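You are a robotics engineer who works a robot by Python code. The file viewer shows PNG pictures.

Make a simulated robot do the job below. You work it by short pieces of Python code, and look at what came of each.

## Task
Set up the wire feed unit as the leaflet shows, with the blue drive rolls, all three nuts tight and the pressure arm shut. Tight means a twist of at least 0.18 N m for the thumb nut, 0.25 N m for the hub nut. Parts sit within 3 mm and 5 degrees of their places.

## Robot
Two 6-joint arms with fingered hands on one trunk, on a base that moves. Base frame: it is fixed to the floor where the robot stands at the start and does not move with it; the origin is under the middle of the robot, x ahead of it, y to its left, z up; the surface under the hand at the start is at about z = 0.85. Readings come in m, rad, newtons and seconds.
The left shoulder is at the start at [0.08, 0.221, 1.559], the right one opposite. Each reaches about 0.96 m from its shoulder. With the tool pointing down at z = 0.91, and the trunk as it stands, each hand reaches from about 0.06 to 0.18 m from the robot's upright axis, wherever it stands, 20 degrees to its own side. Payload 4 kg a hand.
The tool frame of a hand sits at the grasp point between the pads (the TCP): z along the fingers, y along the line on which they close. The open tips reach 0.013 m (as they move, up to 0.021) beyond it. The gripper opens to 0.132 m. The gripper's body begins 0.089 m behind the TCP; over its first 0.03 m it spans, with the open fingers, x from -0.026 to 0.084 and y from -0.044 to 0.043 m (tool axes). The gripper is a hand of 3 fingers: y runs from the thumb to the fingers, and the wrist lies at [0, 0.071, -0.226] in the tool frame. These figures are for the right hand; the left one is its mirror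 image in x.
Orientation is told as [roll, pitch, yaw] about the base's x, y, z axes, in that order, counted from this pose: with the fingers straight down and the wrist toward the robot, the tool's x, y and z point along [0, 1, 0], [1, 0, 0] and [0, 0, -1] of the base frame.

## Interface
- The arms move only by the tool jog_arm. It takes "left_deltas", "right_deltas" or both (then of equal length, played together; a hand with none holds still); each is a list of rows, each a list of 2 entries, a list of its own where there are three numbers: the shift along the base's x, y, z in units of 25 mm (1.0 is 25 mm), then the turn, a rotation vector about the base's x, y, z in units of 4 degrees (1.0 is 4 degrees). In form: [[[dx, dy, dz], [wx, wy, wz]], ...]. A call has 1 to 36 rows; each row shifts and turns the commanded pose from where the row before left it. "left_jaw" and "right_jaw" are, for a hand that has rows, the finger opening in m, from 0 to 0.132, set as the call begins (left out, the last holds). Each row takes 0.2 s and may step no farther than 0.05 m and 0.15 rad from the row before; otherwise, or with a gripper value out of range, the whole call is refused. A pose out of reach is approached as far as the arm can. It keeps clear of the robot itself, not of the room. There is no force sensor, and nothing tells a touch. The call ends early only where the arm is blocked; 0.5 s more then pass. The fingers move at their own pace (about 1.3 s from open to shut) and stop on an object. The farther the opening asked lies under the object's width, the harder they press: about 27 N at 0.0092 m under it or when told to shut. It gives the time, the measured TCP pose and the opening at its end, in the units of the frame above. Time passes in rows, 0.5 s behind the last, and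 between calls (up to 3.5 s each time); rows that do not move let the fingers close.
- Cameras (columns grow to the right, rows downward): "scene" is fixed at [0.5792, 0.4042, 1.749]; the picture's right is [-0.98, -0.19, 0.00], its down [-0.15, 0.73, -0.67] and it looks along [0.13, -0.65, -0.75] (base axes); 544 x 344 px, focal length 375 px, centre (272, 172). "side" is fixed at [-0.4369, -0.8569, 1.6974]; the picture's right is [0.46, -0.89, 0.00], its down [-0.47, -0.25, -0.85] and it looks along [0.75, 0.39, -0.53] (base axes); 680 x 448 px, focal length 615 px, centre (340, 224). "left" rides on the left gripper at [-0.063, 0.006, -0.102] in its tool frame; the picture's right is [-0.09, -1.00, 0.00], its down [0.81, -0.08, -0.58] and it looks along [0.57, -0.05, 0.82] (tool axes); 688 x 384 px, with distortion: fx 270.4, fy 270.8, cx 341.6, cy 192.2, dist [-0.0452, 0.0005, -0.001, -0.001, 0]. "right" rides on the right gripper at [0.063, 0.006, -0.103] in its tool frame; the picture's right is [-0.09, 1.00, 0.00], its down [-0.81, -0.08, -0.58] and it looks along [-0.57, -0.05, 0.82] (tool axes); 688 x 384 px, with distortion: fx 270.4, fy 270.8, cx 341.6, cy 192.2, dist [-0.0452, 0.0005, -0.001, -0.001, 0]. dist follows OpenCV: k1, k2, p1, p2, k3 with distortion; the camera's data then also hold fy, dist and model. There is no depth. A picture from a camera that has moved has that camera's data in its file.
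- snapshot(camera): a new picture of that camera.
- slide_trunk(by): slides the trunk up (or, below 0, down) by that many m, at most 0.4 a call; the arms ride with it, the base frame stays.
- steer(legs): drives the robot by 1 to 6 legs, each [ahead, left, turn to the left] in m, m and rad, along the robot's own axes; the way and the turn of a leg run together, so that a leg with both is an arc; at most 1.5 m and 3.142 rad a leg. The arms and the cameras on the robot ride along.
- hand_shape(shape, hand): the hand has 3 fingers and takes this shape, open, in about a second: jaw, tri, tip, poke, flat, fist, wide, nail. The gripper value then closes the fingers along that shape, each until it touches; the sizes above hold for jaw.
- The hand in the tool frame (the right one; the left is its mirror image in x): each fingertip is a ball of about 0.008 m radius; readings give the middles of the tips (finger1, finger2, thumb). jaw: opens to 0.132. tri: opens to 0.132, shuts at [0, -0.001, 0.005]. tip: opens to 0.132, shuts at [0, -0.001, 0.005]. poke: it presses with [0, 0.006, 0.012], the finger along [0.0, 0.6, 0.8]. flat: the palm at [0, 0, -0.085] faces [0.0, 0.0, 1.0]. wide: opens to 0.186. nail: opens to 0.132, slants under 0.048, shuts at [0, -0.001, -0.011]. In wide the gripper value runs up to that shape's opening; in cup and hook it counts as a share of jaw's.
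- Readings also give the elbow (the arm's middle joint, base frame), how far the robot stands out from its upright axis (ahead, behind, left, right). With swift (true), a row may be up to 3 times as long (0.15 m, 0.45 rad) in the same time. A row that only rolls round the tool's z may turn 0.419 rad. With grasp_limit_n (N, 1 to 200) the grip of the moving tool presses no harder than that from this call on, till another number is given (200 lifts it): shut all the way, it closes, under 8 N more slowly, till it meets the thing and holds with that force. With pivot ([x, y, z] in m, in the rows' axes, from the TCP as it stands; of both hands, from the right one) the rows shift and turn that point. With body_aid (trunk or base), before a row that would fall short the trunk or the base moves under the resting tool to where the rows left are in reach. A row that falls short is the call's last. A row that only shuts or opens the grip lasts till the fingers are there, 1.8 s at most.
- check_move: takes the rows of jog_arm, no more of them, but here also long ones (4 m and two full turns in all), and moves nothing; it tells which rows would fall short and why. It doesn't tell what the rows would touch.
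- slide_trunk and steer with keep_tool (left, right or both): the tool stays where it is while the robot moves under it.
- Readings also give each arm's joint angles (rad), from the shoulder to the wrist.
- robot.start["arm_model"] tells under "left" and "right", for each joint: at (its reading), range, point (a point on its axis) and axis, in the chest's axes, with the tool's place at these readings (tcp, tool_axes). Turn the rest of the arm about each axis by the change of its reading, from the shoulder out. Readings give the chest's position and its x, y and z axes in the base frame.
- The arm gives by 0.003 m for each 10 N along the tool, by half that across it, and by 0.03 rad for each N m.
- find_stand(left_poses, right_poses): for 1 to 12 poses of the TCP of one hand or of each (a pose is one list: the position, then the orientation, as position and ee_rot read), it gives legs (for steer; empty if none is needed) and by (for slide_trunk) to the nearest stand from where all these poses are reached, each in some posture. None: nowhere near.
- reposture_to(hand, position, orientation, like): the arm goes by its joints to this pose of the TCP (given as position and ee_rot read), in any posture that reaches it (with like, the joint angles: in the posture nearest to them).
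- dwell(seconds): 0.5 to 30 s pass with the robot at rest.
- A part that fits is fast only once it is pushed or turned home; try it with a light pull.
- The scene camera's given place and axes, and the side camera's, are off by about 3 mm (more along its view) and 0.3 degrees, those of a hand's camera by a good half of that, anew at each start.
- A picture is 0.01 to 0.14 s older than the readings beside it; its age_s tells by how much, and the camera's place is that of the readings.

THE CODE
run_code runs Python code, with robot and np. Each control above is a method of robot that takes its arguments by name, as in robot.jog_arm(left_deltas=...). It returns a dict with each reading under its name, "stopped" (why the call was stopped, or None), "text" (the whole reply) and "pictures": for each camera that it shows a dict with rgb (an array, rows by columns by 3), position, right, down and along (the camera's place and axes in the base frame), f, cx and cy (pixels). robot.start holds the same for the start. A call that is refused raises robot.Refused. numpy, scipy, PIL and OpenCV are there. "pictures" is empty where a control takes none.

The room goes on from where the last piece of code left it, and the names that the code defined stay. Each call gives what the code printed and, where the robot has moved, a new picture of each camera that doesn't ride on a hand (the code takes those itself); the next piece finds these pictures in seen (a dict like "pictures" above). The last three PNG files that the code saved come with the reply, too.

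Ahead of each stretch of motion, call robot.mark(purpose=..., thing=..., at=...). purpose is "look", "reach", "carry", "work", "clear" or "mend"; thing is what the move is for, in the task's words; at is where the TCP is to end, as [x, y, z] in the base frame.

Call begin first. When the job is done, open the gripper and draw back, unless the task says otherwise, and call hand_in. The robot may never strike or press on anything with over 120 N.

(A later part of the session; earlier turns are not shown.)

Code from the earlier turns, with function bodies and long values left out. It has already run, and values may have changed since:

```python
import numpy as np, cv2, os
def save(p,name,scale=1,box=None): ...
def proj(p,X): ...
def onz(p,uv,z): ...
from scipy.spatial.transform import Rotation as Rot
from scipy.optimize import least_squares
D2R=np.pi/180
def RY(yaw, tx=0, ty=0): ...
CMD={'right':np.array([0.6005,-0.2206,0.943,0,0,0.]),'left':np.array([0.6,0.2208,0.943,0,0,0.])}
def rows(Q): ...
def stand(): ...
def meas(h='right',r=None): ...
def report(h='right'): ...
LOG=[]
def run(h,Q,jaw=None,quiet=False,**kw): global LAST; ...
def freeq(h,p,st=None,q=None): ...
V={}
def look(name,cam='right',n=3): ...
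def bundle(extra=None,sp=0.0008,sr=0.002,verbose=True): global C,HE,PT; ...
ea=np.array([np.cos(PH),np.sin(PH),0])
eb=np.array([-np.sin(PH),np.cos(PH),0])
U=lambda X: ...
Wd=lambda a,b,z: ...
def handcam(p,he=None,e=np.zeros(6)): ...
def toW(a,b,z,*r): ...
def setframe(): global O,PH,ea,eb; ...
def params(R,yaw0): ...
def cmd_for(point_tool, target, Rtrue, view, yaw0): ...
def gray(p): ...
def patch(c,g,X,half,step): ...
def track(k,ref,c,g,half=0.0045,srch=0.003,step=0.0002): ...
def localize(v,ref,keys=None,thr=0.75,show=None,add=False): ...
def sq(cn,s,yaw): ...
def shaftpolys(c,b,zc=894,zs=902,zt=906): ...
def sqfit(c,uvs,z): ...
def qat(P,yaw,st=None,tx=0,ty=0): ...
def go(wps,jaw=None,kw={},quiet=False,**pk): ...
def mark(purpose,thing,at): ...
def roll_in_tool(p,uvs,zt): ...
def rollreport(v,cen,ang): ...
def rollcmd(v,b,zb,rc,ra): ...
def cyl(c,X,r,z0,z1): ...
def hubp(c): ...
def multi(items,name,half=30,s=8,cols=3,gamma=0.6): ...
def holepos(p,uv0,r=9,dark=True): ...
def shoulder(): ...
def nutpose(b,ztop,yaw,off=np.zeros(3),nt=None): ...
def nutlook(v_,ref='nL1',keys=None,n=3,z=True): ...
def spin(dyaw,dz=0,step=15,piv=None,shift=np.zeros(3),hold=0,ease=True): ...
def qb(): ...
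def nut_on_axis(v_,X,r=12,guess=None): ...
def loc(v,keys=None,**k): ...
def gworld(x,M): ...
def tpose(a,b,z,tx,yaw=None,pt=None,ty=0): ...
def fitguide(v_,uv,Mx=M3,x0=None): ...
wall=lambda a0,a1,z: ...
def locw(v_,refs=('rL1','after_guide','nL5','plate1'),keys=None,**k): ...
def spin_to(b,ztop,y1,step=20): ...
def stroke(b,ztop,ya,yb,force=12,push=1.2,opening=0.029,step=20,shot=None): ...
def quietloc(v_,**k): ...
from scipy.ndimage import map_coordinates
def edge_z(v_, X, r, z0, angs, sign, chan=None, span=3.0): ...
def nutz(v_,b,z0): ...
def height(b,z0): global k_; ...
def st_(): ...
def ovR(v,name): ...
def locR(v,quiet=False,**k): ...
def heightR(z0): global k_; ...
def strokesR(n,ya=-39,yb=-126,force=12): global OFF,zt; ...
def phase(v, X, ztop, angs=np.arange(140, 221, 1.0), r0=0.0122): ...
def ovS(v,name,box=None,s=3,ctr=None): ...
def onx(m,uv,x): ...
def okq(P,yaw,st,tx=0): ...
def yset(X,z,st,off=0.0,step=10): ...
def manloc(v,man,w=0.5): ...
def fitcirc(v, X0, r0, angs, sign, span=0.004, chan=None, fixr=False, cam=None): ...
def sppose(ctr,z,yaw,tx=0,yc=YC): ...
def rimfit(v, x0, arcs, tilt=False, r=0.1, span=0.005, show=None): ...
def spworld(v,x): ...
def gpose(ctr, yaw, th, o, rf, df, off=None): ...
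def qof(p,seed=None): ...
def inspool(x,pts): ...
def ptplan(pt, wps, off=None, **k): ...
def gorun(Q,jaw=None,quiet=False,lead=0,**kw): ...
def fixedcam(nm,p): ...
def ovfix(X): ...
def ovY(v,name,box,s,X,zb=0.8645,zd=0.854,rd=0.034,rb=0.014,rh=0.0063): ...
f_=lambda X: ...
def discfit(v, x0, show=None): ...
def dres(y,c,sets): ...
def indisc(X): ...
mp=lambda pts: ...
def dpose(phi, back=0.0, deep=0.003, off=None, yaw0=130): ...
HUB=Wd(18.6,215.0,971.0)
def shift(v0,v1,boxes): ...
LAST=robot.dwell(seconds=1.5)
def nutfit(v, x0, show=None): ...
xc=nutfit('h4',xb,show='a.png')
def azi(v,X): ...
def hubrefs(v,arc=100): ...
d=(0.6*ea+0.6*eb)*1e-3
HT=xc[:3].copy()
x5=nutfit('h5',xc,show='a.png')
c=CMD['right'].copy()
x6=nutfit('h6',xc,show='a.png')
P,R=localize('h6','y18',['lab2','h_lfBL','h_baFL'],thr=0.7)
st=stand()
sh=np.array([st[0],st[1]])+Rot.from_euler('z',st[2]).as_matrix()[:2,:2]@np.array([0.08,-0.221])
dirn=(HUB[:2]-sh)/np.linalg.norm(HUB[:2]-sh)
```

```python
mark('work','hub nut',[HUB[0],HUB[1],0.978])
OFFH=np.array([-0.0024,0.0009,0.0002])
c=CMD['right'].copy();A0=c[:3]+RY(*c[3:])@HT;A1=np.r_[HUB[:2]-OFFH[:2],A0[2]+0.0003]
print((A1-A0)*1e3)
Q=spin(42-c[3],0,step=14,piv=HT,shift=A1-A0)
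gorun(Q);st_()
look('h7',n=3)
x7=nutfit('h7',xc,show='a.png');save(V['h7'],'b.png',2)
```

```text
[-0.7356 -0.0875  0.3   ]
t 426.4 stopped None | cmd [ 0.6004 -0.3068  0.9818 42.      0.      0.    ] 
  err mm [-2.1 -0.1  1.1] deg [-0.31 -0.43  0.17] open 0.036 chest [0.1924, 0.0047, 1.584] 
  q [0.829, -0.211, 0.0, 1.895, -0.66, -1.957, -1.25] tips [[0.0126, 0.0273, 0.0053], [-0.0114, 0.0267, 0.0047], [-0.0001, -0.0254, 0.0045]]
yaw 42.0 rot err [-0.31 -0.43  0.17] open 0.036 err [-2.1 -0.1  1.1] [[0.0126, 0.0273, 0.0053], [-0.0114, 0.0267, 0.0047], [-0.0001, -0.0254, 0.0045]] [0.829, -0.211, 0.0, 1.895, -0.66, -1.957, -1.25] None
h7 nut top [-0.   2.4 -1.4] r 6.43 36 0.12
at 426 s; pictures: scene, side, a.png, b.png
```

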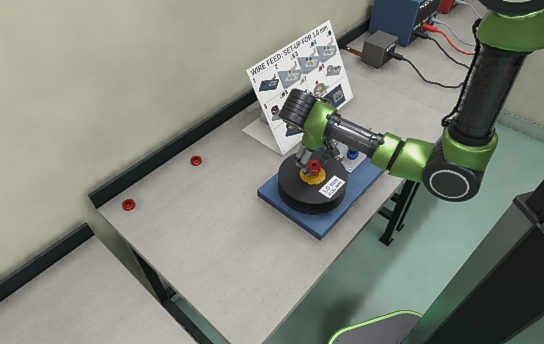

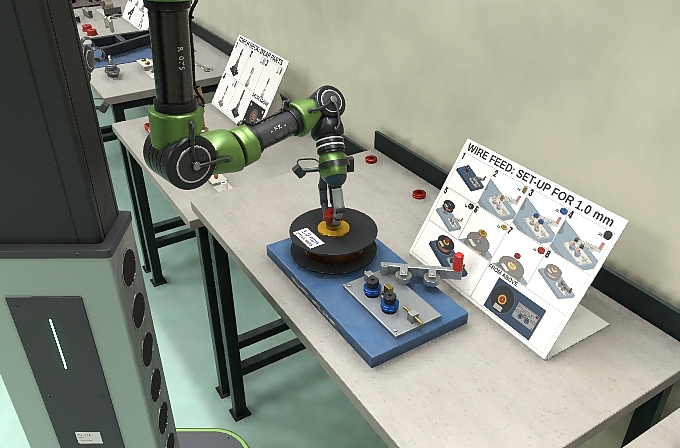

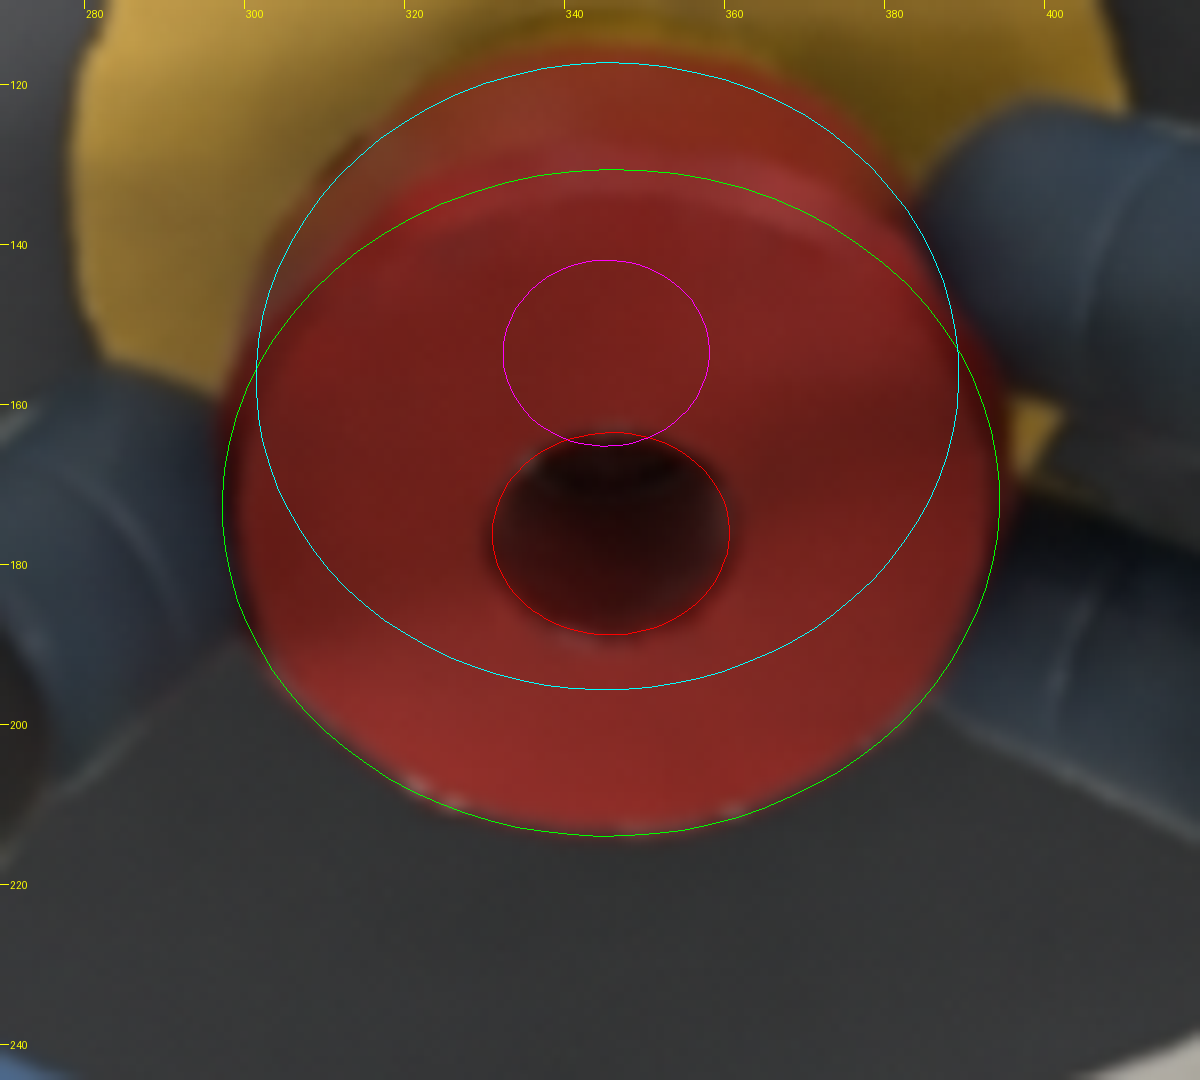

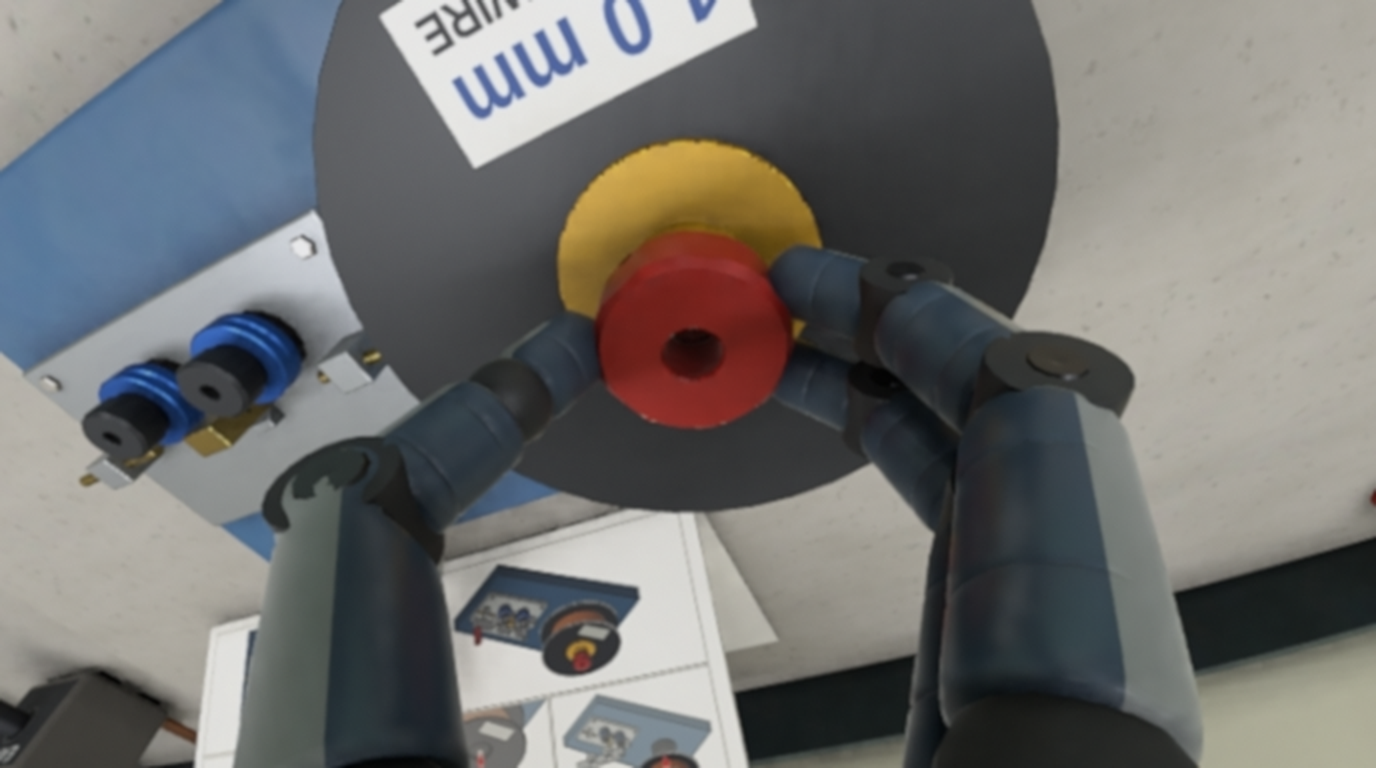

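```python
HT2=np.array([0,0.0005,-0.0025])
def hspin(ztop,y1,step=20):
    c=CMD['right'].copy();A0=c[:3]+RY(*c[3:])@HT2;A1=np.r_[HUB[:2],ztop*1e-3]-OFFH
    return spin(y1-c[3],0,step=step,piv=HT2,shift=A1-A0)
def hback(ztop,ya=138):
    Q=hspin(ztop,ya,22);run('right',np.vstack([Q[:1],Q]),jaw=0.049,quiet=True)
    if LAST['stopped']: report();raise RuntimeError
def hturn(ztop,yb=41,force=12,step=20):
    Q=hspin(ztop,yb,step);run('right',np.vstack([Q[:1],Q]),jaw=0.0,quiet=True,grasp_limit_n=force)
    if LAST['stopped']: report();raise RuntimeError
    st_()
def nutz(v,z0=0.984):
    # pose from the rims of spool and disc, then the nut's height from its hole's ray at the stud's axis
    p=V[v];C[v]=handcam(p);az=azi(v,HUB);E=[]
    img=np.asarray(p['rgb']).astype(float)
    def edges(X0,r0,angs,sign,span,g):
        rs=np.linspace(-span,span,81)+r0;o=[]
        for t in np.radians(angs):
            Y=np.array(X0)+np.outer(rs,[np.cos(t),np.sin(t),0]);uv=proj(C[v],Y)
            if uv.min()<2 or uv[:,0].max()>g.shape[1]-3 or uv[:,1].max()>g.shape[0]-3: continue
            dv=sign*np.gradient(map_coordinates(g,[uv[:,1],uv[:,0]],order=3));i=np.argmax(dv)
            if 2<i<78: w_=np.clip(dv-0.6*dv[i],0,None)*(abs(np.arange(81)-i)<15);o.append((uv*w_[:,None]).sum(0)/w_.sum())
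        return o
    DC=Wd(19.35,214.95,946.8);SC=Wd(18.75,214.35,942.8)
    e1=edges(DC,0.0362,az+180+np.arange(-72,73,4),-1,0.004,img@np.array([1,0,-1.]));e2=edges(SC,0.0996,az+np.r_[-22:30:2,60:115:2,-125:-85:2],1,0.005,img.mean(2))
    def f(e):
        c=handcam(p,None,e);o=[]
        for ee,X,r_ in((e1,DC,0.0362),(e2,SC,0.09955)):
            Y=np.array([onz(c,u,X[2]) for u in ee]);o.append((np.hypot(Y[:,0]-X[0],Y[:,1]-X[1])-r_)/0.00015)
        return np.r_[o[0],o[1],e[:3]/0.001,e[3:]/0.002]
    s=least_squares(f,np.zeros(6),loss='cauchy',f_scale=1.5,x_scale=0.001);C[v]=handcam(p,None,s.x);c=C[v];z=z0
    for it in range(3):
        X,r_,n,e=fitcirc(v,np.r_[HUB[:2],z],0.0064,np.arange(0,360,10),1,span=0.002,chan=(1,-.5,-.5));o_=c['position'];d=X-o_
        sc=((HUB[:2]-o_[:2])@d[:2])/(d[:2]@d[:2]);Y=o_+sc*d;z=Y[2]
    P,R=c['pose'];print(v,'nut top',U(Y).round(2),'r',round(r_*1e3,2),'in tool',(R.T@(Y-P)*1e3).round(1),'true-cmd',((P-p['cmd'][:3])*1e3).round(1));return z*1e3
for v in ('h6','h7'): nutz(v)
zt=985.3
hback(zt);look('h8',n=2);zt=nutz('h8');save(V['h8'],'a.png',2)
```

```text
h6 nut top [ 18.51 215.03 986.48] r 6.27 in tool [ 0.4  2.5 -1.9] true-cmd [-3.2  0.9  3.1]
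h7 nut top [ 18.62 215.05 985.65] r 6.4 in tool [ 0.4  2.4 -2.1] true-cmd [-2.3  0.9  1.8]
h8 nut top [ 18.48 215.08 986.  ] r 6.33 in tool [-0.8  1.1 -4. ] true-cmd [-3.  -0.  -0.6]
at 429 s; pictures: scene, side, a.png
```

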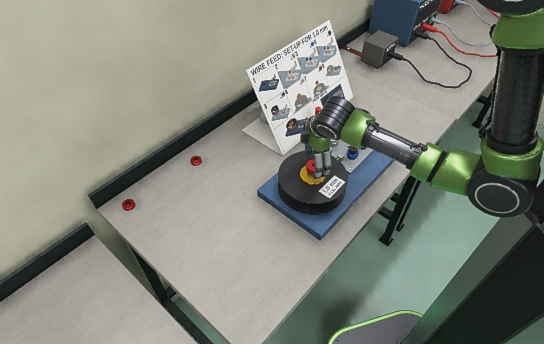

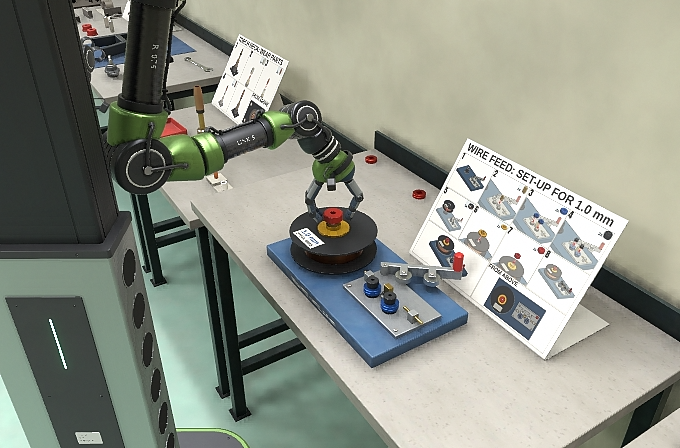

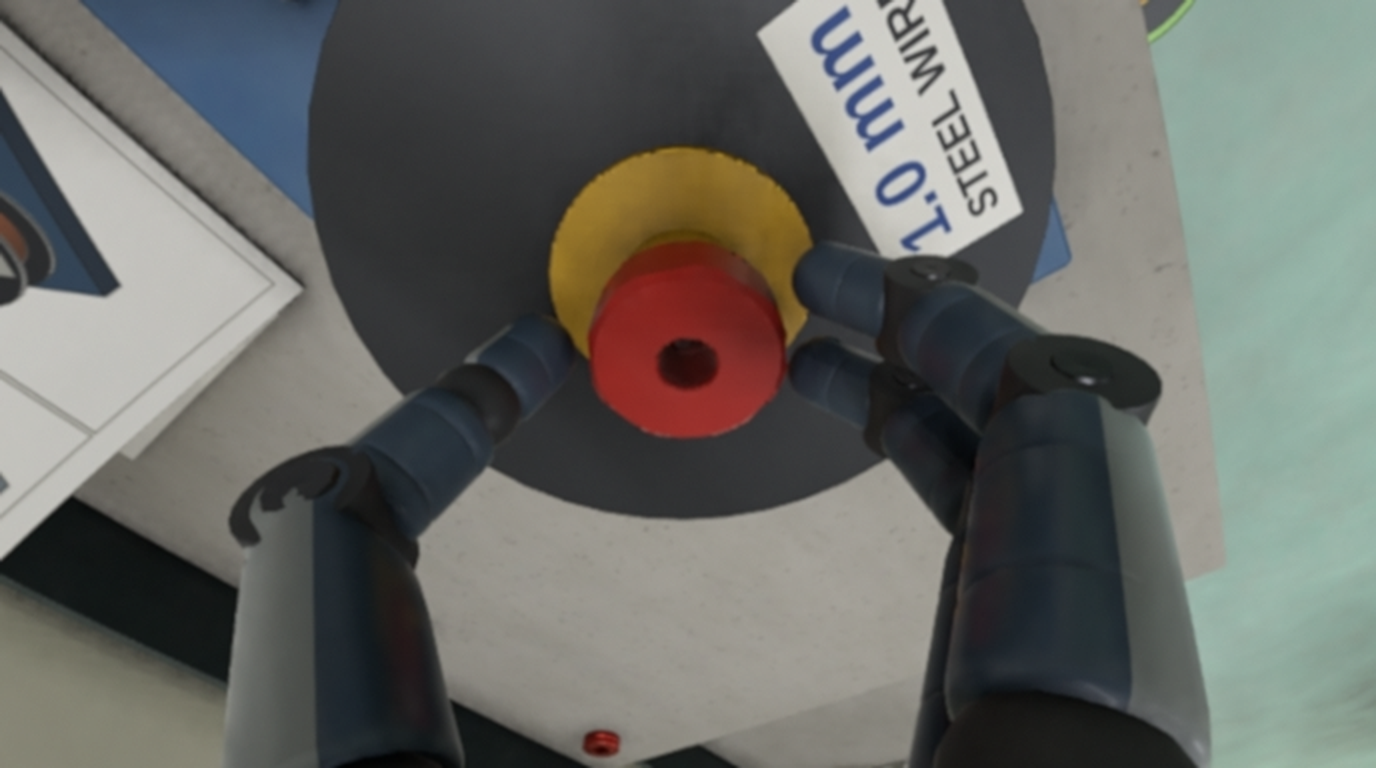

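```python
st_();print(LAST['text'])
```

```text
yaw 138.0 rot err [  0.28  -0.07 -18.19] open 0.0492 err [-2.3 -0.   0. ] [[0.0118, 0.0333, 0.0052], [-0.0124, 0.0309, 0.0054], [-0.0001, -0.0327, 0.0033]] [0.904, -0.436, 0.0, 2.061, -0.44, -1.072, -2.409] None
time_s: 428.9
left_position: [0.6175, 0.4758, 0.9689]
left_ee_rot: [-0.002, 0.001, 0.482]
left_opening: 0.132
left_shape: jaw
left_fingertips: [[-0.0123, 0.0745, 0.0045], [0.0123, 0.0742, 0.0047], [0.0002, -0.075, 0.0042]]
left_joint angles: [0.0, 0.679, 0.0, 0.649, 0.0, -2.025, 0.0]
left_elbow: [0.3898, 0.3574, 1.3147]
right_position: [0.6, -0.3053, 0.9826]
right_ee_rot: [-0.004, -0.003, 2.091]
right_opening: 0.0492
right_shape: jaw
right_fingertips: [[0.0118, 0.0333, 0.0052], [-0.0124, 0.0309, 0.0054], [-0.0001, -0.0327, 0.0033]]
right_joint angles: [0.904, -0.436, 0.0, 2.061, -0.44, -1.072, -2.409]
right_elbow: [0.2495, -0.1058, 1.2316]
right hand out of reach, approached as far as the arm can: row 6 (row 6: the arm would meet the robot's body; short by 0.0 m and 0.157 rad)
right joints allow a turn about the tool's z of: [1.396, -0.349]
trunk travel left (down, up): [-0.836, 0.004]
robot x, y, heading: [0.1887, 0.0025, 0.479]
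stands out: [0.725, 0.29, 0.292, 0.534]
chest position: [0.1914, 0.0032, 1.5842]
chest axes: [[0.8864, 0.463, -0.0021], [-0.463, 0.8864, 0.0002], [0.002, 0.0008, 1.0]]
at 429 s; pictures: none, as the robot has not moved
```

```python
Pm,Rm=meas();print(Pm,params(Rm,120))
for c_,r_ in LOG[-1:]: print(c_)
CMD['right']=np.r_[0.6004,-0.3068,0.9818,42,0,0];Qb=hspin(985.3,138,22);print(Qb.round(4))
```

```text
[ 0.6    -0.3053  0.9826] [119.8055  -0.1719  -0.2292]
[  0.6023  -0.3053   0.9826 138.       0.       0.    ]
[[  0.6004  -0.3068   0.9818  42.       0.       0.    ]
 [  0.6006  -0.3067   0.9819  51.6      0.       0.    ]
 [  0.601   -0.3065   0.982   70.8      0.       0.    ]
 [  0.6014  -0.3062   0.9822  90.       0.       0.    ]
 [  0.6017  -0.3059   0.9824 109.2      0.       0.    ]
 [  0.6021  -0.3055   0.9825 128.4      0.       0.    ]
 [  0.6023  -0.3053   0.9826 138.       0.       0.    ]]
at 429 s; pictures: none, as the robot has not moved
```

```python
CMD['right']=np.r_[0.6020,-0.3056,0.9825,119.7,0,0]
for y1,stp in ((125,5),(130,5),(138,5),(138,20)):
    Q=hspin(985.3,y1,stp);print(y1,stp,robot.check_move(right_deltas=rows(Q))['text'])
Q1=hspin(984.5,41,20);keep=CMD['right'].copy();CMD['right']=Q1[-1].copy()
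for y1,stp in ((118,22),(125,22),(130,22),(138,22),(138,12)):
    Q2=hspin(985,y1,stp);print(y1,stp,robot.check_move(right_deltas=rows(np.vstack([Q1,Q2])))['text'])
CMD['right']=keep
```

```text
125 5 every row is in reach
right fingertips at the last pose, as now bent (base frame): [[0.572, -0.285, 0.977], [0.592, -0.273, 0.977], [0.619, -0.333, 0.978]]
130 5 right hand would fall short: row 2, 3 (row 2: the arm would meet the robot's body; short by 0.0 m and 0.052 rad; another posture of the arm reaches the last pose; with body_aid the robot looks for a place from which the rows are in reach)
right fingertips at the last pose, as now bent (base frame): [[0.57, -0.288, 0.977], [0.589, -0.273, 0.977], [0.621, -0.331, 0.978]]
138 5 right hand would fall short: row 2, 3, 4 (row 2: the arm would meet the robot's body; short by 0.0 m and 0.087 rad; another posture of the arm reaches the last pose; with body_aid the robot looks for a place from which the rows are in reach)
right fingertips at the last pose, as now bent (base frame): [[0.568, -0.292, 0.977], [0.585, -0.275, 0.977], [0.625, -0.328, 0.978]]
138 20 right hand would fall short: row 1, 2 (row 1: the arm would meet the robot's body; short by 0.0 m and 0.157 rad; another posture of the arm reaches the last pose; with body_aid the robot looks for a place from which the rows are in reach)
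right fingertips at the last pose, as now bent (base frame): [[0.568, -0.292, 0.977], [0.585, -0.275, 0.977], [0.625, -0.328, 0.978]]
118 22 every row is in reach
right fingertips at the last pose, as now bent (base frame): [[0.574, -0.282, 0.977], [0.596, -0.272, 0.977], [0.616, -0.335, 0.978]]
125 22 right hand would fall short: row 11 (row 11: the arm would meet the robot's body; short by 0.0 m and 0.087 rad; the last pose is in reach with the trunk moved by -0.15 m; with body_aid the robot looks for a place from which the rows are in reach)
right fingertips at the last pose, as now bent (base frame): [[0.572, -0.286, 0.977], [0.592, -0.273, 0.977], [0.619, -0.333, 0.978]]
130 22 right hand would fall short: row 12 (row 12: the arm would meet the robot's body; short by 0.0 m and 0.175 rad; another posture of the arm reaches the last pose; with body_aid the robot looks for a place from which the rows are in reach)
right fingertips at the last pose, as now bent (base frame): [[0.57, -0.288, 0.977], [0.589, -0.273, 0.977], [0.622, -0.331, 0.978]]
138 22 right hand would fall short: row 11, 12 (row 11: the arm would meet the robot's body; short by 0.0 m and 0.14 rad; another posture of the arm reaches the last pose; with body_aid the robot looks for a place from which the rows are in reach)
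right fingertips at the last pose, as now bent (base frame): [[0.568, -0.292, 0.977], [0.585, -0.275, 0.977], [0.625, -0.328, 0.978]]
138 12 right hand would fall short: row 15, 16 (row 15: the arm would meet the robot's body; short by 0.001 m and 0.209 rad; another posture of the arm reaches the last pose; with body_aid the robot looks for a place from which the rows are in reach)
right fingertips at the last pose, as now bent (base frame): [[0.568, -0.292, 0.977], [0.585, -0.275, 0.977], [0.625, -0.328, 0.978]]
at 429 s; pictures: scene, side
```

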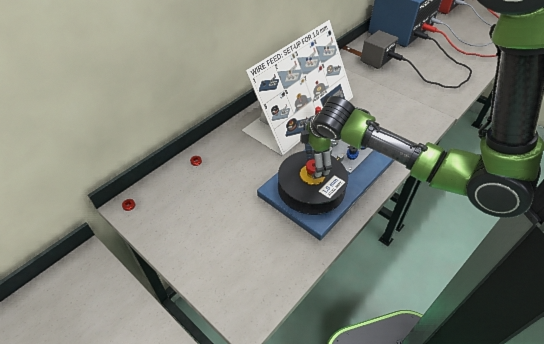

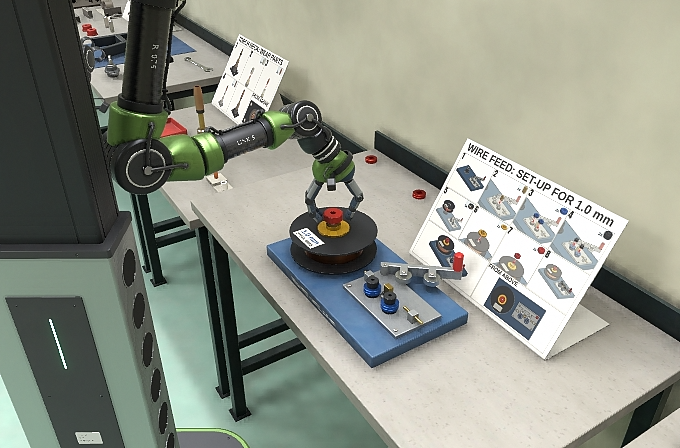

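```python
def cycle(zt,ya=118,yb=40,name='hx',force=12):
    hturn(zt-0.9,yb,force)
    zt-=1.75*(ya-yb)/360
    hback(zt,ya)
    if 'out of reach' in LAST['text']: print(LAST['text']);raise RuntimeError
    look(name,n=2);return nutz(name,zt*1e-3)
hturn(985.2,40);print('short' if 'out of reach' in LAST['text'] else 'ok')
look('h9',n=2);nutz('h9')
```

```text
yaw 40.0 rot err [-0.35  0.15  0.22] open 0.0368 err [-3.4  1.4 -0.8] [[0.0121, 0.0268, 0.0048], [-0.0115, 0.0273, 0.005], [0.0006, -0.0276, 0.0037]] [0.824, -0.202, 0.0, 1.881, -0.656, -1.986, -1.218] None
ok
Traceback (most recent call last):
  File "code182", line 14, in nutz
    p=V[v];C[v]=handcam(p);az=azi(v,HUB);E=[]
                ~~~~~~~^^^
  File "code20", line 14, in handcam
    if 'prior' not in p: p['prior']=tcp_prior(p)
                                    ~~~~~~~~~^^^
  File "code20", line 9, in tcp_prior
    P1,R1=p['tcp'];P2,R2=tcp_from_cam(p)
                         ~~~~~~~~~~~~^^^
  File "code20", line 5, in tcp_from_cam
    R=Rm(p).T@MR;u,s,vt=np.linalg.svd(R);R=u@vt
      ~~^^^
TypeError: 'numpy.ndarray' object is not callable
at 431 s; pictures: scene, side
```

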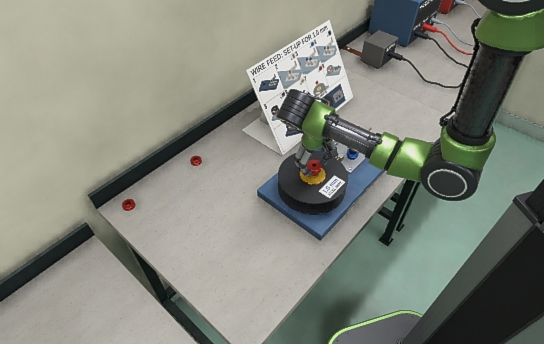

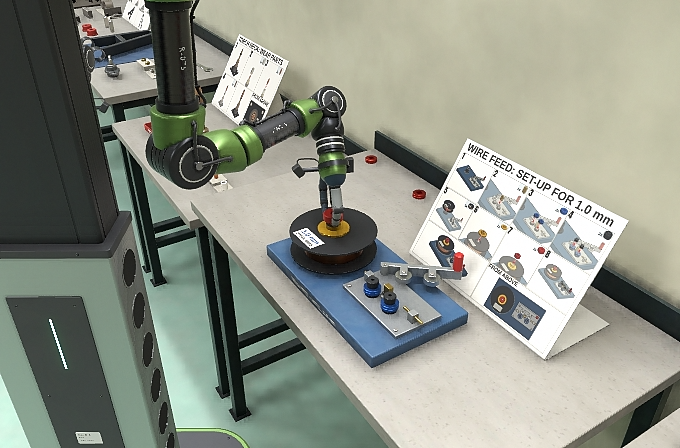

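```python
def Rm(p): return np.array([p['right'],p['down'],p['along']],float)
nutz('h9');print(CMD['right']);save(V['h9'],'a.png',2)
for r_ in LOG[-4:]: print(r_[0],r_[1]['right_position'],r_[1]['right_ee_rot'])
```

```text
h9 nut top [ 18.58 214.95 985.64] r 6.47 in tool [-0.8  1.2 -3.7] true-cmd [-3.5  1.  -0.5]
[ 0.6015 -0.3053  0.9825 40.      0.      0.    ]
[  0.6047  -0.3062   0.9815 137.       0.       0.    ] [0.6011, -0.3056, 0.984] [-0.006, -0.004, 2.39]
[ 0.6004 -0.3068  0.9818 42.      0.      0.    ] [0.5983, -0.3069, 0.9829] [-0.009, -0.002, 0.736]
[  0.6023  -0.3053   0.9826 138.       0.       0.    ] [0.6, -0.3053, 0.9826] [-0.004, -0.003, 2.091]
[ 0.6015 -0.3053  0.9825 40.      0.      0.    ] [0.5981, -0.3039, 0.9817] [-0.003, 0.006, 0.702]
at 431 s; pictures: a.png
```

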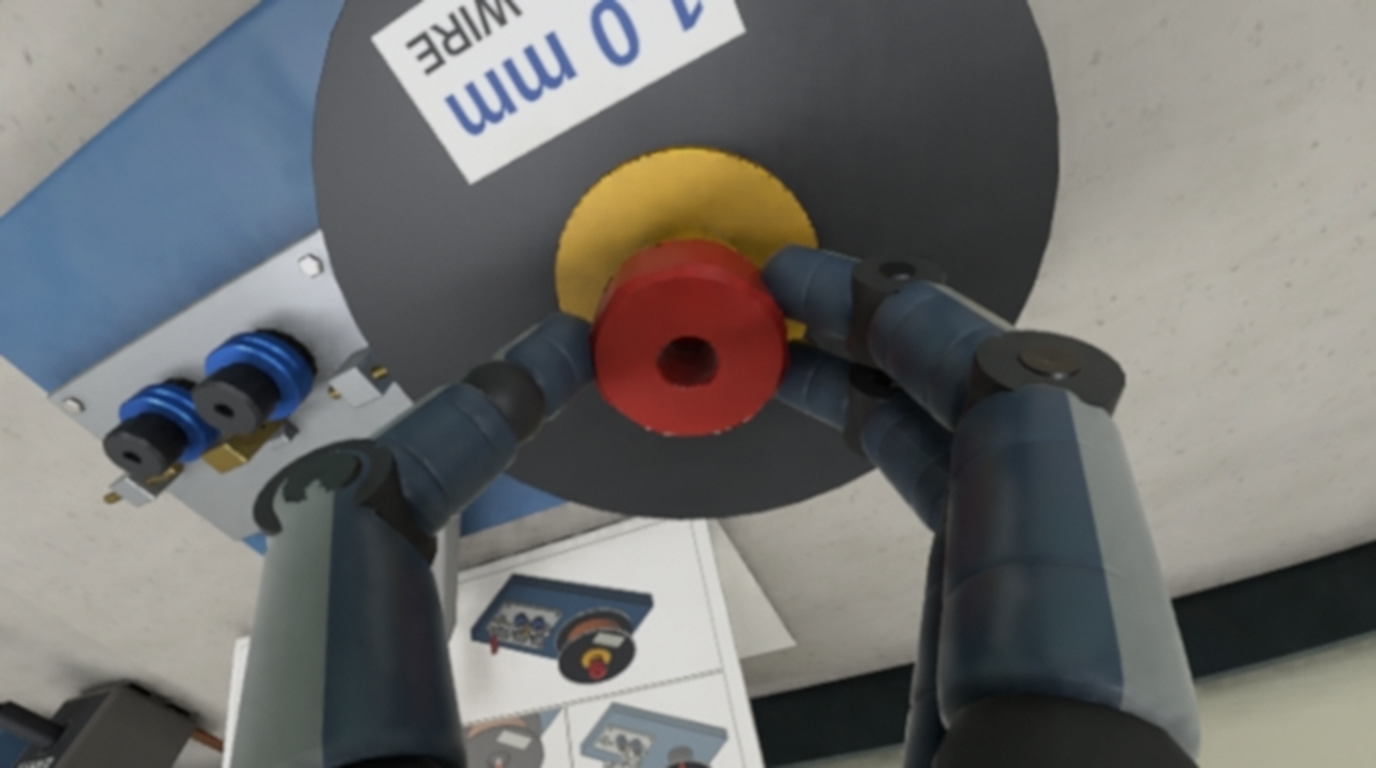

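```python
OFFH=np.array([-0.0031,0.0006,-0.0005])
hback(985.6,118);look('hx',n=2);zt=nutz('hx');ZS=[zt]
for i in range(5):
    zt=cycle(min(zt,ZS[-1]));ZS.append(zt)
print(np.round(ZS,2));save(V['hx'],'a.png',2)
```

```text
hx nut top [ 18.5  215.07 985.58] r 6.31 in tool [-0.5  1.8 -2. ] true-cmd [-3.  -0.7 -0.1]
yaw 40.0 rot err [-0.51 -0.2  -0.18] open 0.0363 err [-2.9  0.1  1.4] [[0.0112, 0.0252, 0.0047], [-0.0117, 0.026, 0.0045], [-0.0005, -0.0259, 0.0038]] [0.822, -0.204, 0.0, 1.883, -0.654, -1.986, -1.21] None
hx nut top [ 18.48 215.09 985.18] r 6.32 in tool [ 0.7  0.8 -2.1] true-cmd [-2.4  0.8 -0.1]
yaw 40.0 rot err [-0.18 -0.15 -0.01] open 0.0375 err [-2.4 -0.2 -0.5] [[0.0115, 0.0261, 0.0052], [-0.0128, 0.025, 0.0042], [-0.0005, -0.0275, 0.0041]] [0.824, -0.199, 0.0, 1.88, -0.653, -1.986, -1.216] None
hx nut top [ 18.48 215.09 984.79] r 6.32 in tool [ 1.4  0.5 -2.3] true-cmd [-1.9  1.4 -0.3]
yaw 40.0 rot err [-0.65  0.06 -0.23] open 0.0373 err [-2.3 -0.6 -0.3] [[0.0121, 0.0264, 0.0054], [-0.0119, 0.0253, 0.0049], [0.0001, -0.0273, 0.0032]] [0.82, -0.199, 0.0, 1.878, -0.656, -1.988, -1.21] None
hx nut top [ 18.51 215.06 984.34] r 6.31 in tool [ 0.5  1.  -2. ] true-cmd [-2.4  0.5 -0. ]
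yaw 40.0 rot err [-0.21 -0.02 -0.18] open 0.037 err [-1.9 -0.4 -0.8] [[0.0119, 0.0262, 0.0047], [-0.0111, 0.0243, 0.0052], [-0.0006, -0.0268, 0.0037]] [0.826, -0.201, 0.0, 1.88, -0.651, -1.986, -1.213] None
hx nut top [ 18.51 215.06 984.08] r 6.34 in tool [ 0.4  1.3 -1.5] true-cmd [-2.4  0.2  0.6]
yaw 40.0 rot err [-0.31 -0.26 -0.06] open 0.0374 err [-2.3 -0.6 -0.2] [[0.012, 0.0243, 0.0053], [-0.0122, 0.0262, 0.0054], [0.0001, -0.0269, 0.0037]] [0.826, -0.204, 0.0, 1.883, -0.651, -1.981, -1.213] None
hx nut top [ 18.48 215.09 983.6 ] r 6.34 in tool [ 0.2  1.7 -1.9] true-cmd [-2.4 -0.2  0. ]
[985.58 985.18 984.79 984.34 984.08 983.6 ]
at 460 s; pictures: scene, side, a.png
```

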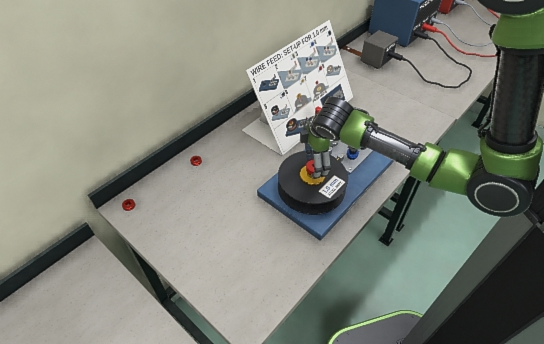

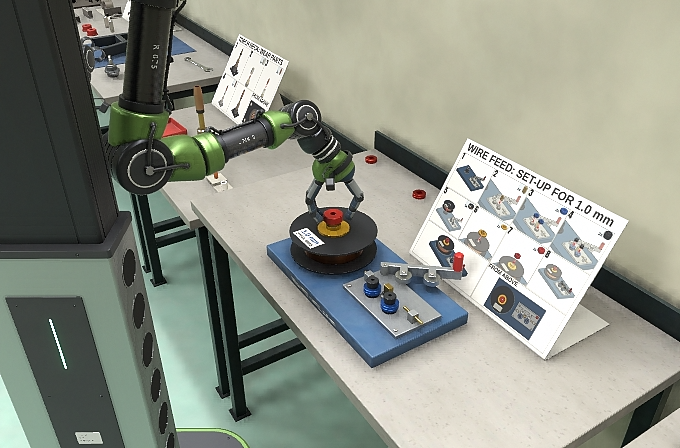

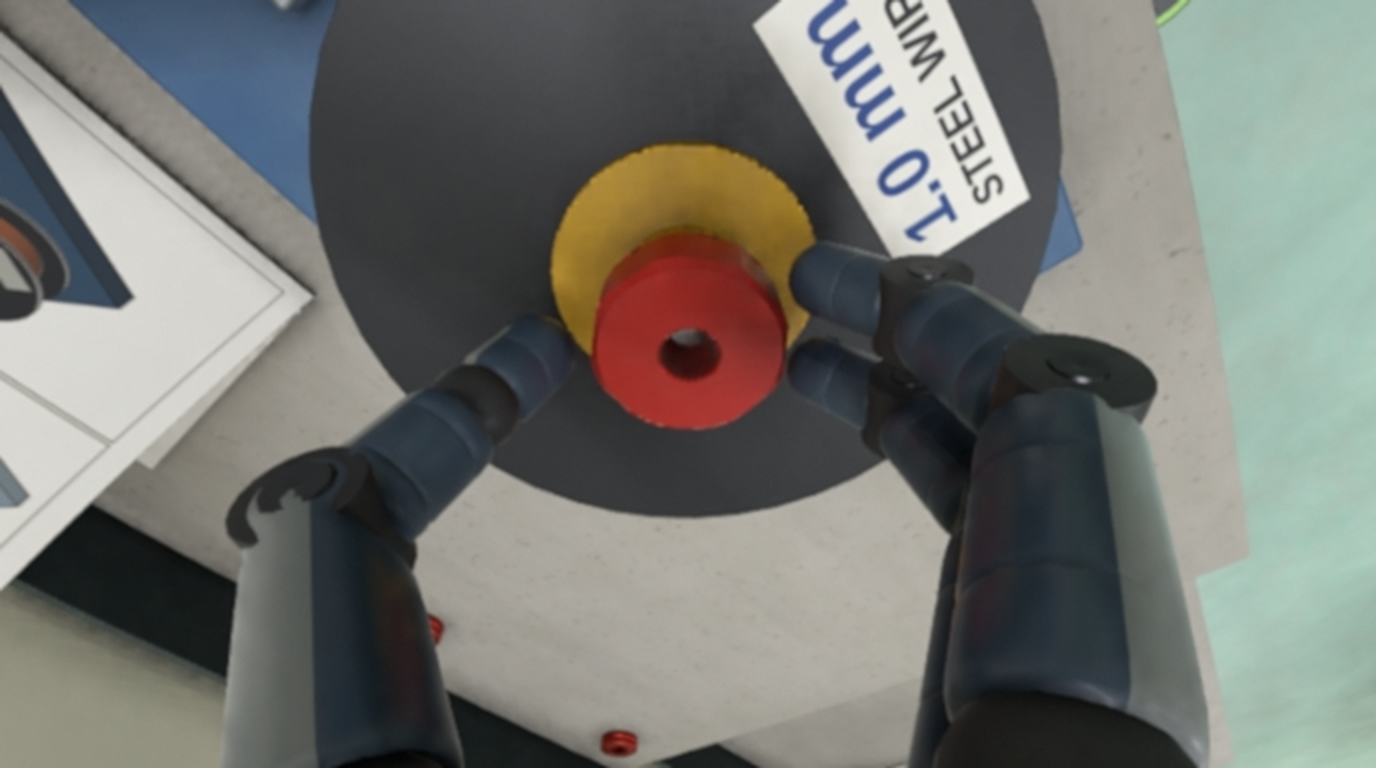

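```python
OFFH=np.array([-0.0025,0.0004,-0.0002])
def resist():
    e=Rot.from_matrix(meas()[1]@RY(*CMD['right'][3:]).T).as_rotvec()[2]/D2R;t=LAST['right_fingertips']
    return e>0.4 or abs(t[0][1]-t[1][1])>0.004
zt=983.6
for i in range(10):
    hturn(zt-0.8,40);hit=resist()
    zt-=0.385
    hback(zt,118)
    if 'out of reach' in LAST['text']: print(LAST['text']);break
    if hit or i%3==2 or i==9:
        look('hx',n=2);zt=nutz('hx',zt*1e-3)
    if hit: print('resistance');break
save(V['hx'],'a.png',2)
```

```text
yaw 40.0 rot err [-0.25 -0.06 -0.12] open 0.0375 err [-1.5  0.5 -0.2] [[0.0124, 0.026, 0.0053], [-0.0118, 0.0254, 0.005], [-0.0004, -0.0275, 0.0028]] [0.824, -0.201, 0.0, 1.874, -0.651, -1.983, -1.21] None
yaw 40.0 rot err [-0.4   0.04 -0.24] open 0.0373 err [-2.8 -0.2 -1.3] [[0.0113, 0.0258, 0.0052], [-0.0117, 0.026, 0.0051], [0.0007, -0.0267, 0.0042]] [0.822, -0.202, 0.0, 1.876, -0.653, -1.983, -1.206] None
yaw 40.0 rot err [-0.46 -0.16  0.28] open 0.0369 err [-2.8 -0.6 -0.2] [[0.0121, 0.0243, 0.005], [-0.0117, 0.0244, 0.0051], [0.0, -0.0274, 0.0028]] [0.822, -0.204, 0.0, 1.876, -0.653, -1.976, -1.21] None
hx nut top [ 18.48 215.09 982.61] r 6.37 in tool [-0.4  0.6 -1.1] true-cmd [-2.9  0.3  1.4]
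yaw 40.0 rot err [-0.21 -0.02  0.05] open 0.0375 err [-3.  -0.   1.1] [[0.0124, 0.026, 0.0053], [-0.0122, 0.0254, 0.0053], [0.0005, -0.0277, 0.0022]] [0.824, -0.201, 0.0, 1.876, -0.651, -1.983, -1.213] None
yaw 40.0 rot err [-0.31 -0.34 -0.18] open 0.0373 err [-1.3 -0.4  0.6] [[0.0113, 0.0255, 0.0047], [-0.0122, 0.0262, 0.0049], [-0.0005, -0.0262, 0.0029]] [0.826, -0.204, 0.0, 1.876, -0.649, -1.977, -1.208] None
yaw 40.0 rot err [-0.12 -0.4   0.05] open 0.0375 err [-2.5  0.9  0.1] [[0.012, 0.0243, 0.0039], [-0.0122, 0.0245, 0.0053], [0.0007, -0.0273, 0.003]] [0.826, -0.206, 0.0, 1.876, -0.646, -1.974, -1.21] None
hx nut top [ 18.52 215.06 981.48] r 6.35 in tool [ 0.2  1.1 -1.7] true-cmd [-2.1  0.1  0.6]
yaw 40.0 rot err [-0.23 -0.26 -0.07] open 0.037 err [-3.7  0.3 -0.3] [[0.0119, 0.025, 0.0053], [-0.0129, 0.0267, 0.0047], [0.0006, -0.0273, 0.0032]] [0.824, -0.202, 0.0, 1.873, -0.649, -1.977, -1.206] None
yaw 40.0 rot err [-0.06 -0.2  -0.12] open 0.0368 err [-2.5  0.2  0.1] [[0.0121, 0.0249, 0.0049], [-0.0124, 0.0249, 0.005], [0.0004, -0.0266, 0.0031]] [0.826, -0.202, 0.0, 1.871, -0.646, -1.977, -1.208] None
yaw 40.0 rot err [-0.5  -0.12  0.39] open 0.0375 err [-2.1 -1.3  1.2] [[0.0126, 0.0262, 0.0051], [-0.0123, 0.0254, 0.0053], [-0.0002, -0.0268, 0.0042]] [0.822, -0.202, 0.0, 1.871, -0.654, -1.972, -1.21] None
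hx nut top [ 18.56 215.03 980.25] r 6.35 in tool [-0.4  1.  -0.8] true-cmd [-2.6 -0.1  1.4]
yaw 40.0 rot err [-0.38 -0.17 -0.18] open 0.036 err [-4.5  0.2  1.1] [[0.0126, 0.0268, 0.005], [-0.0123, 0.026, 0.0049], [-0.0008, -0.0258, 0.0034]] [0.826, -0.202, 0.0, 1.871, -0.651, -1.976, -1.208] None
hx nut top [ 18.47 215.1  979.93] r 6.33 in tool [ 0.4  1.4 -0.9] true-cmd [-1.8 -0.1  1.4]
at 511 s; pictures: scene, side, a.png
```

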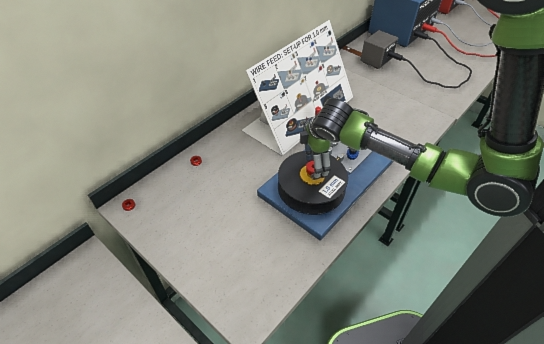

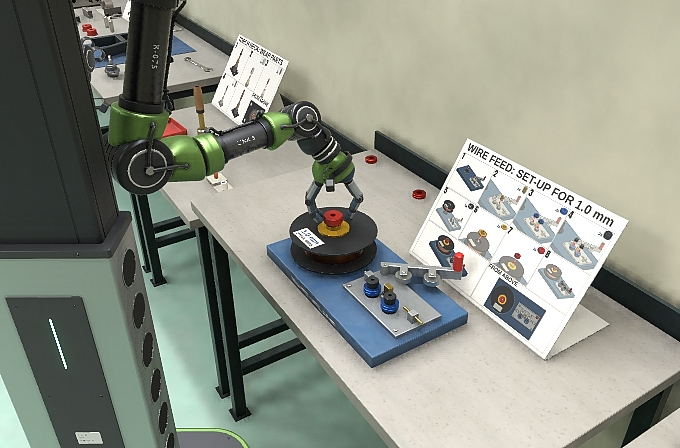

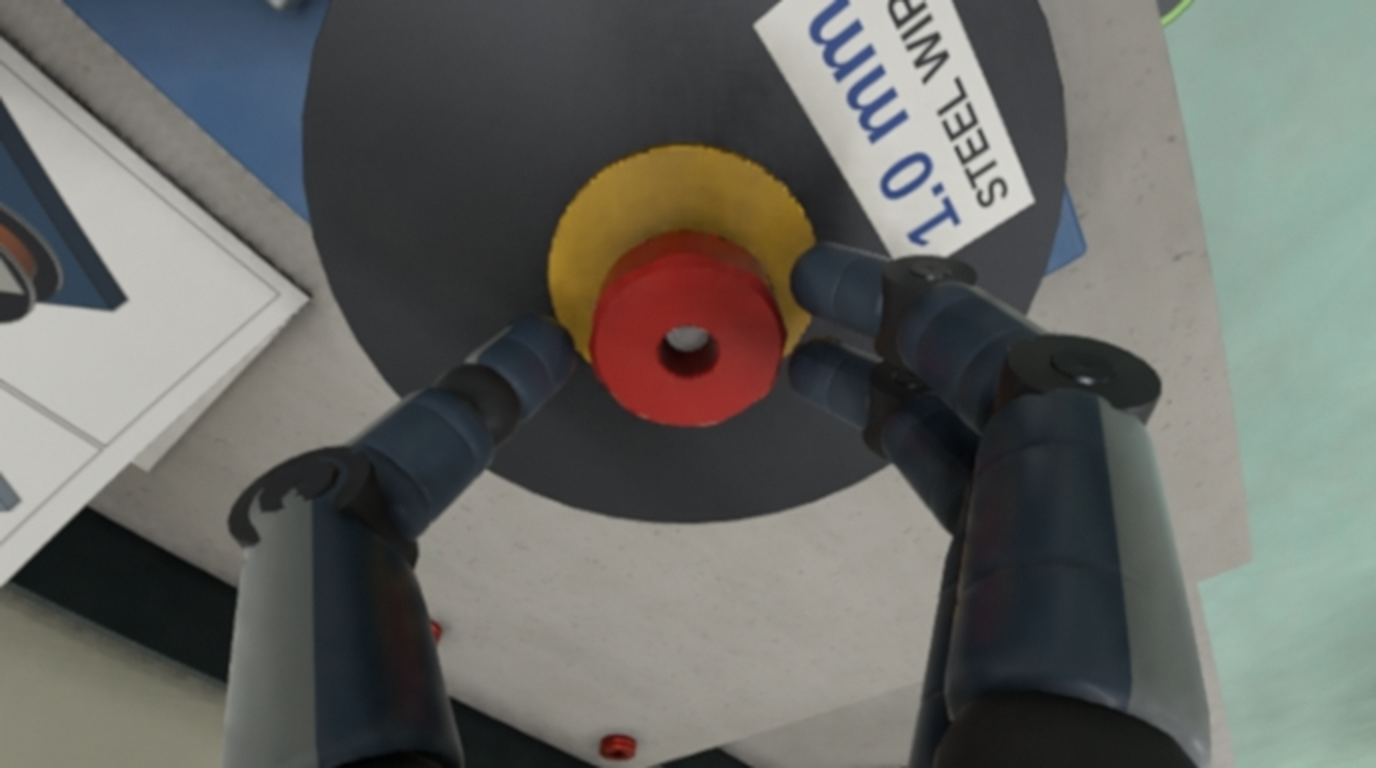

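```python
OFFH=np.array([-0.0025,0.0003,0.0005])
for i in range(6):
    hturn(zt-0.8,40);hit=resist()
    if hit:
        look('he',n=2);nutz('he',zt*1e-3);print('resistance');break
    zt-=0.385
    hback(zt,118)
    if 'out of reach' in LAST['text']: print(LAST['text']);break
    look('hx',n=2);z_=nutz('hx',zt*1e-3)
    if z_-zt>0.3: print('lags');zt=z_;break
    zt=z_
save(V['he' if hit else 'hx'],'a.png',2)
```

```text
yaw 40.0 rot err [-0.16 -0.43 -0.35] open 0.0376 err [-2.7 -0.8  2.6] [[0.0116, 0.0265, 0.005], [-0.012, 0.0254, 0.0054], [0.0, -0.0278, 0.0039]] [0.826, -0.202, 0.0, 1.873, -0.646, -1.976, -1.203] None
hx nut top [ 18.48 215.09 979.59] r 6.37 in tool [ 0.7  0.8 -1. ] true-cmd [-1.8  0.5  2. ]
yaw 40.0 rot err [-0.07 -0.36  0.39] open 0.0356 err [-2.1 -1.   1.2] [[0.0114, 0.0249, 0.0049], [-0.012, 0.0249, 0.0049], [0.0002, -0.0264, 0.0039]] [0.826, -0.204, 0.0, 1.871, -0.649, -1.969, -1.215] None
hx nut top [ 18.48 215.09 979.42] r 6.36 in tool [ 0.9  1.1 -1.5] true-cmd [-1.4  0.3  1.7]
yaw 40.0 rot err [-0.52 -0.36  0.45] open 0.0376 err [-0.6 -2.5  1.2] [[0.0125, 0.0263, 0.0051], [-0.0119, 0.0251, 0.005], [0.0005, -0.0272, 0.003]] [0.824, -0.204, 0.0, 1.871, -0.653, -1.963, -1.208] None
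he nut top [ 18.64 215.09 978.86] r 6.39 in tool [ 2.5  0.5 -1.8] true-cmd [-0.8 -1.5  1.5]
resistance
at 522 s; pictures: scene, side, a.png
```

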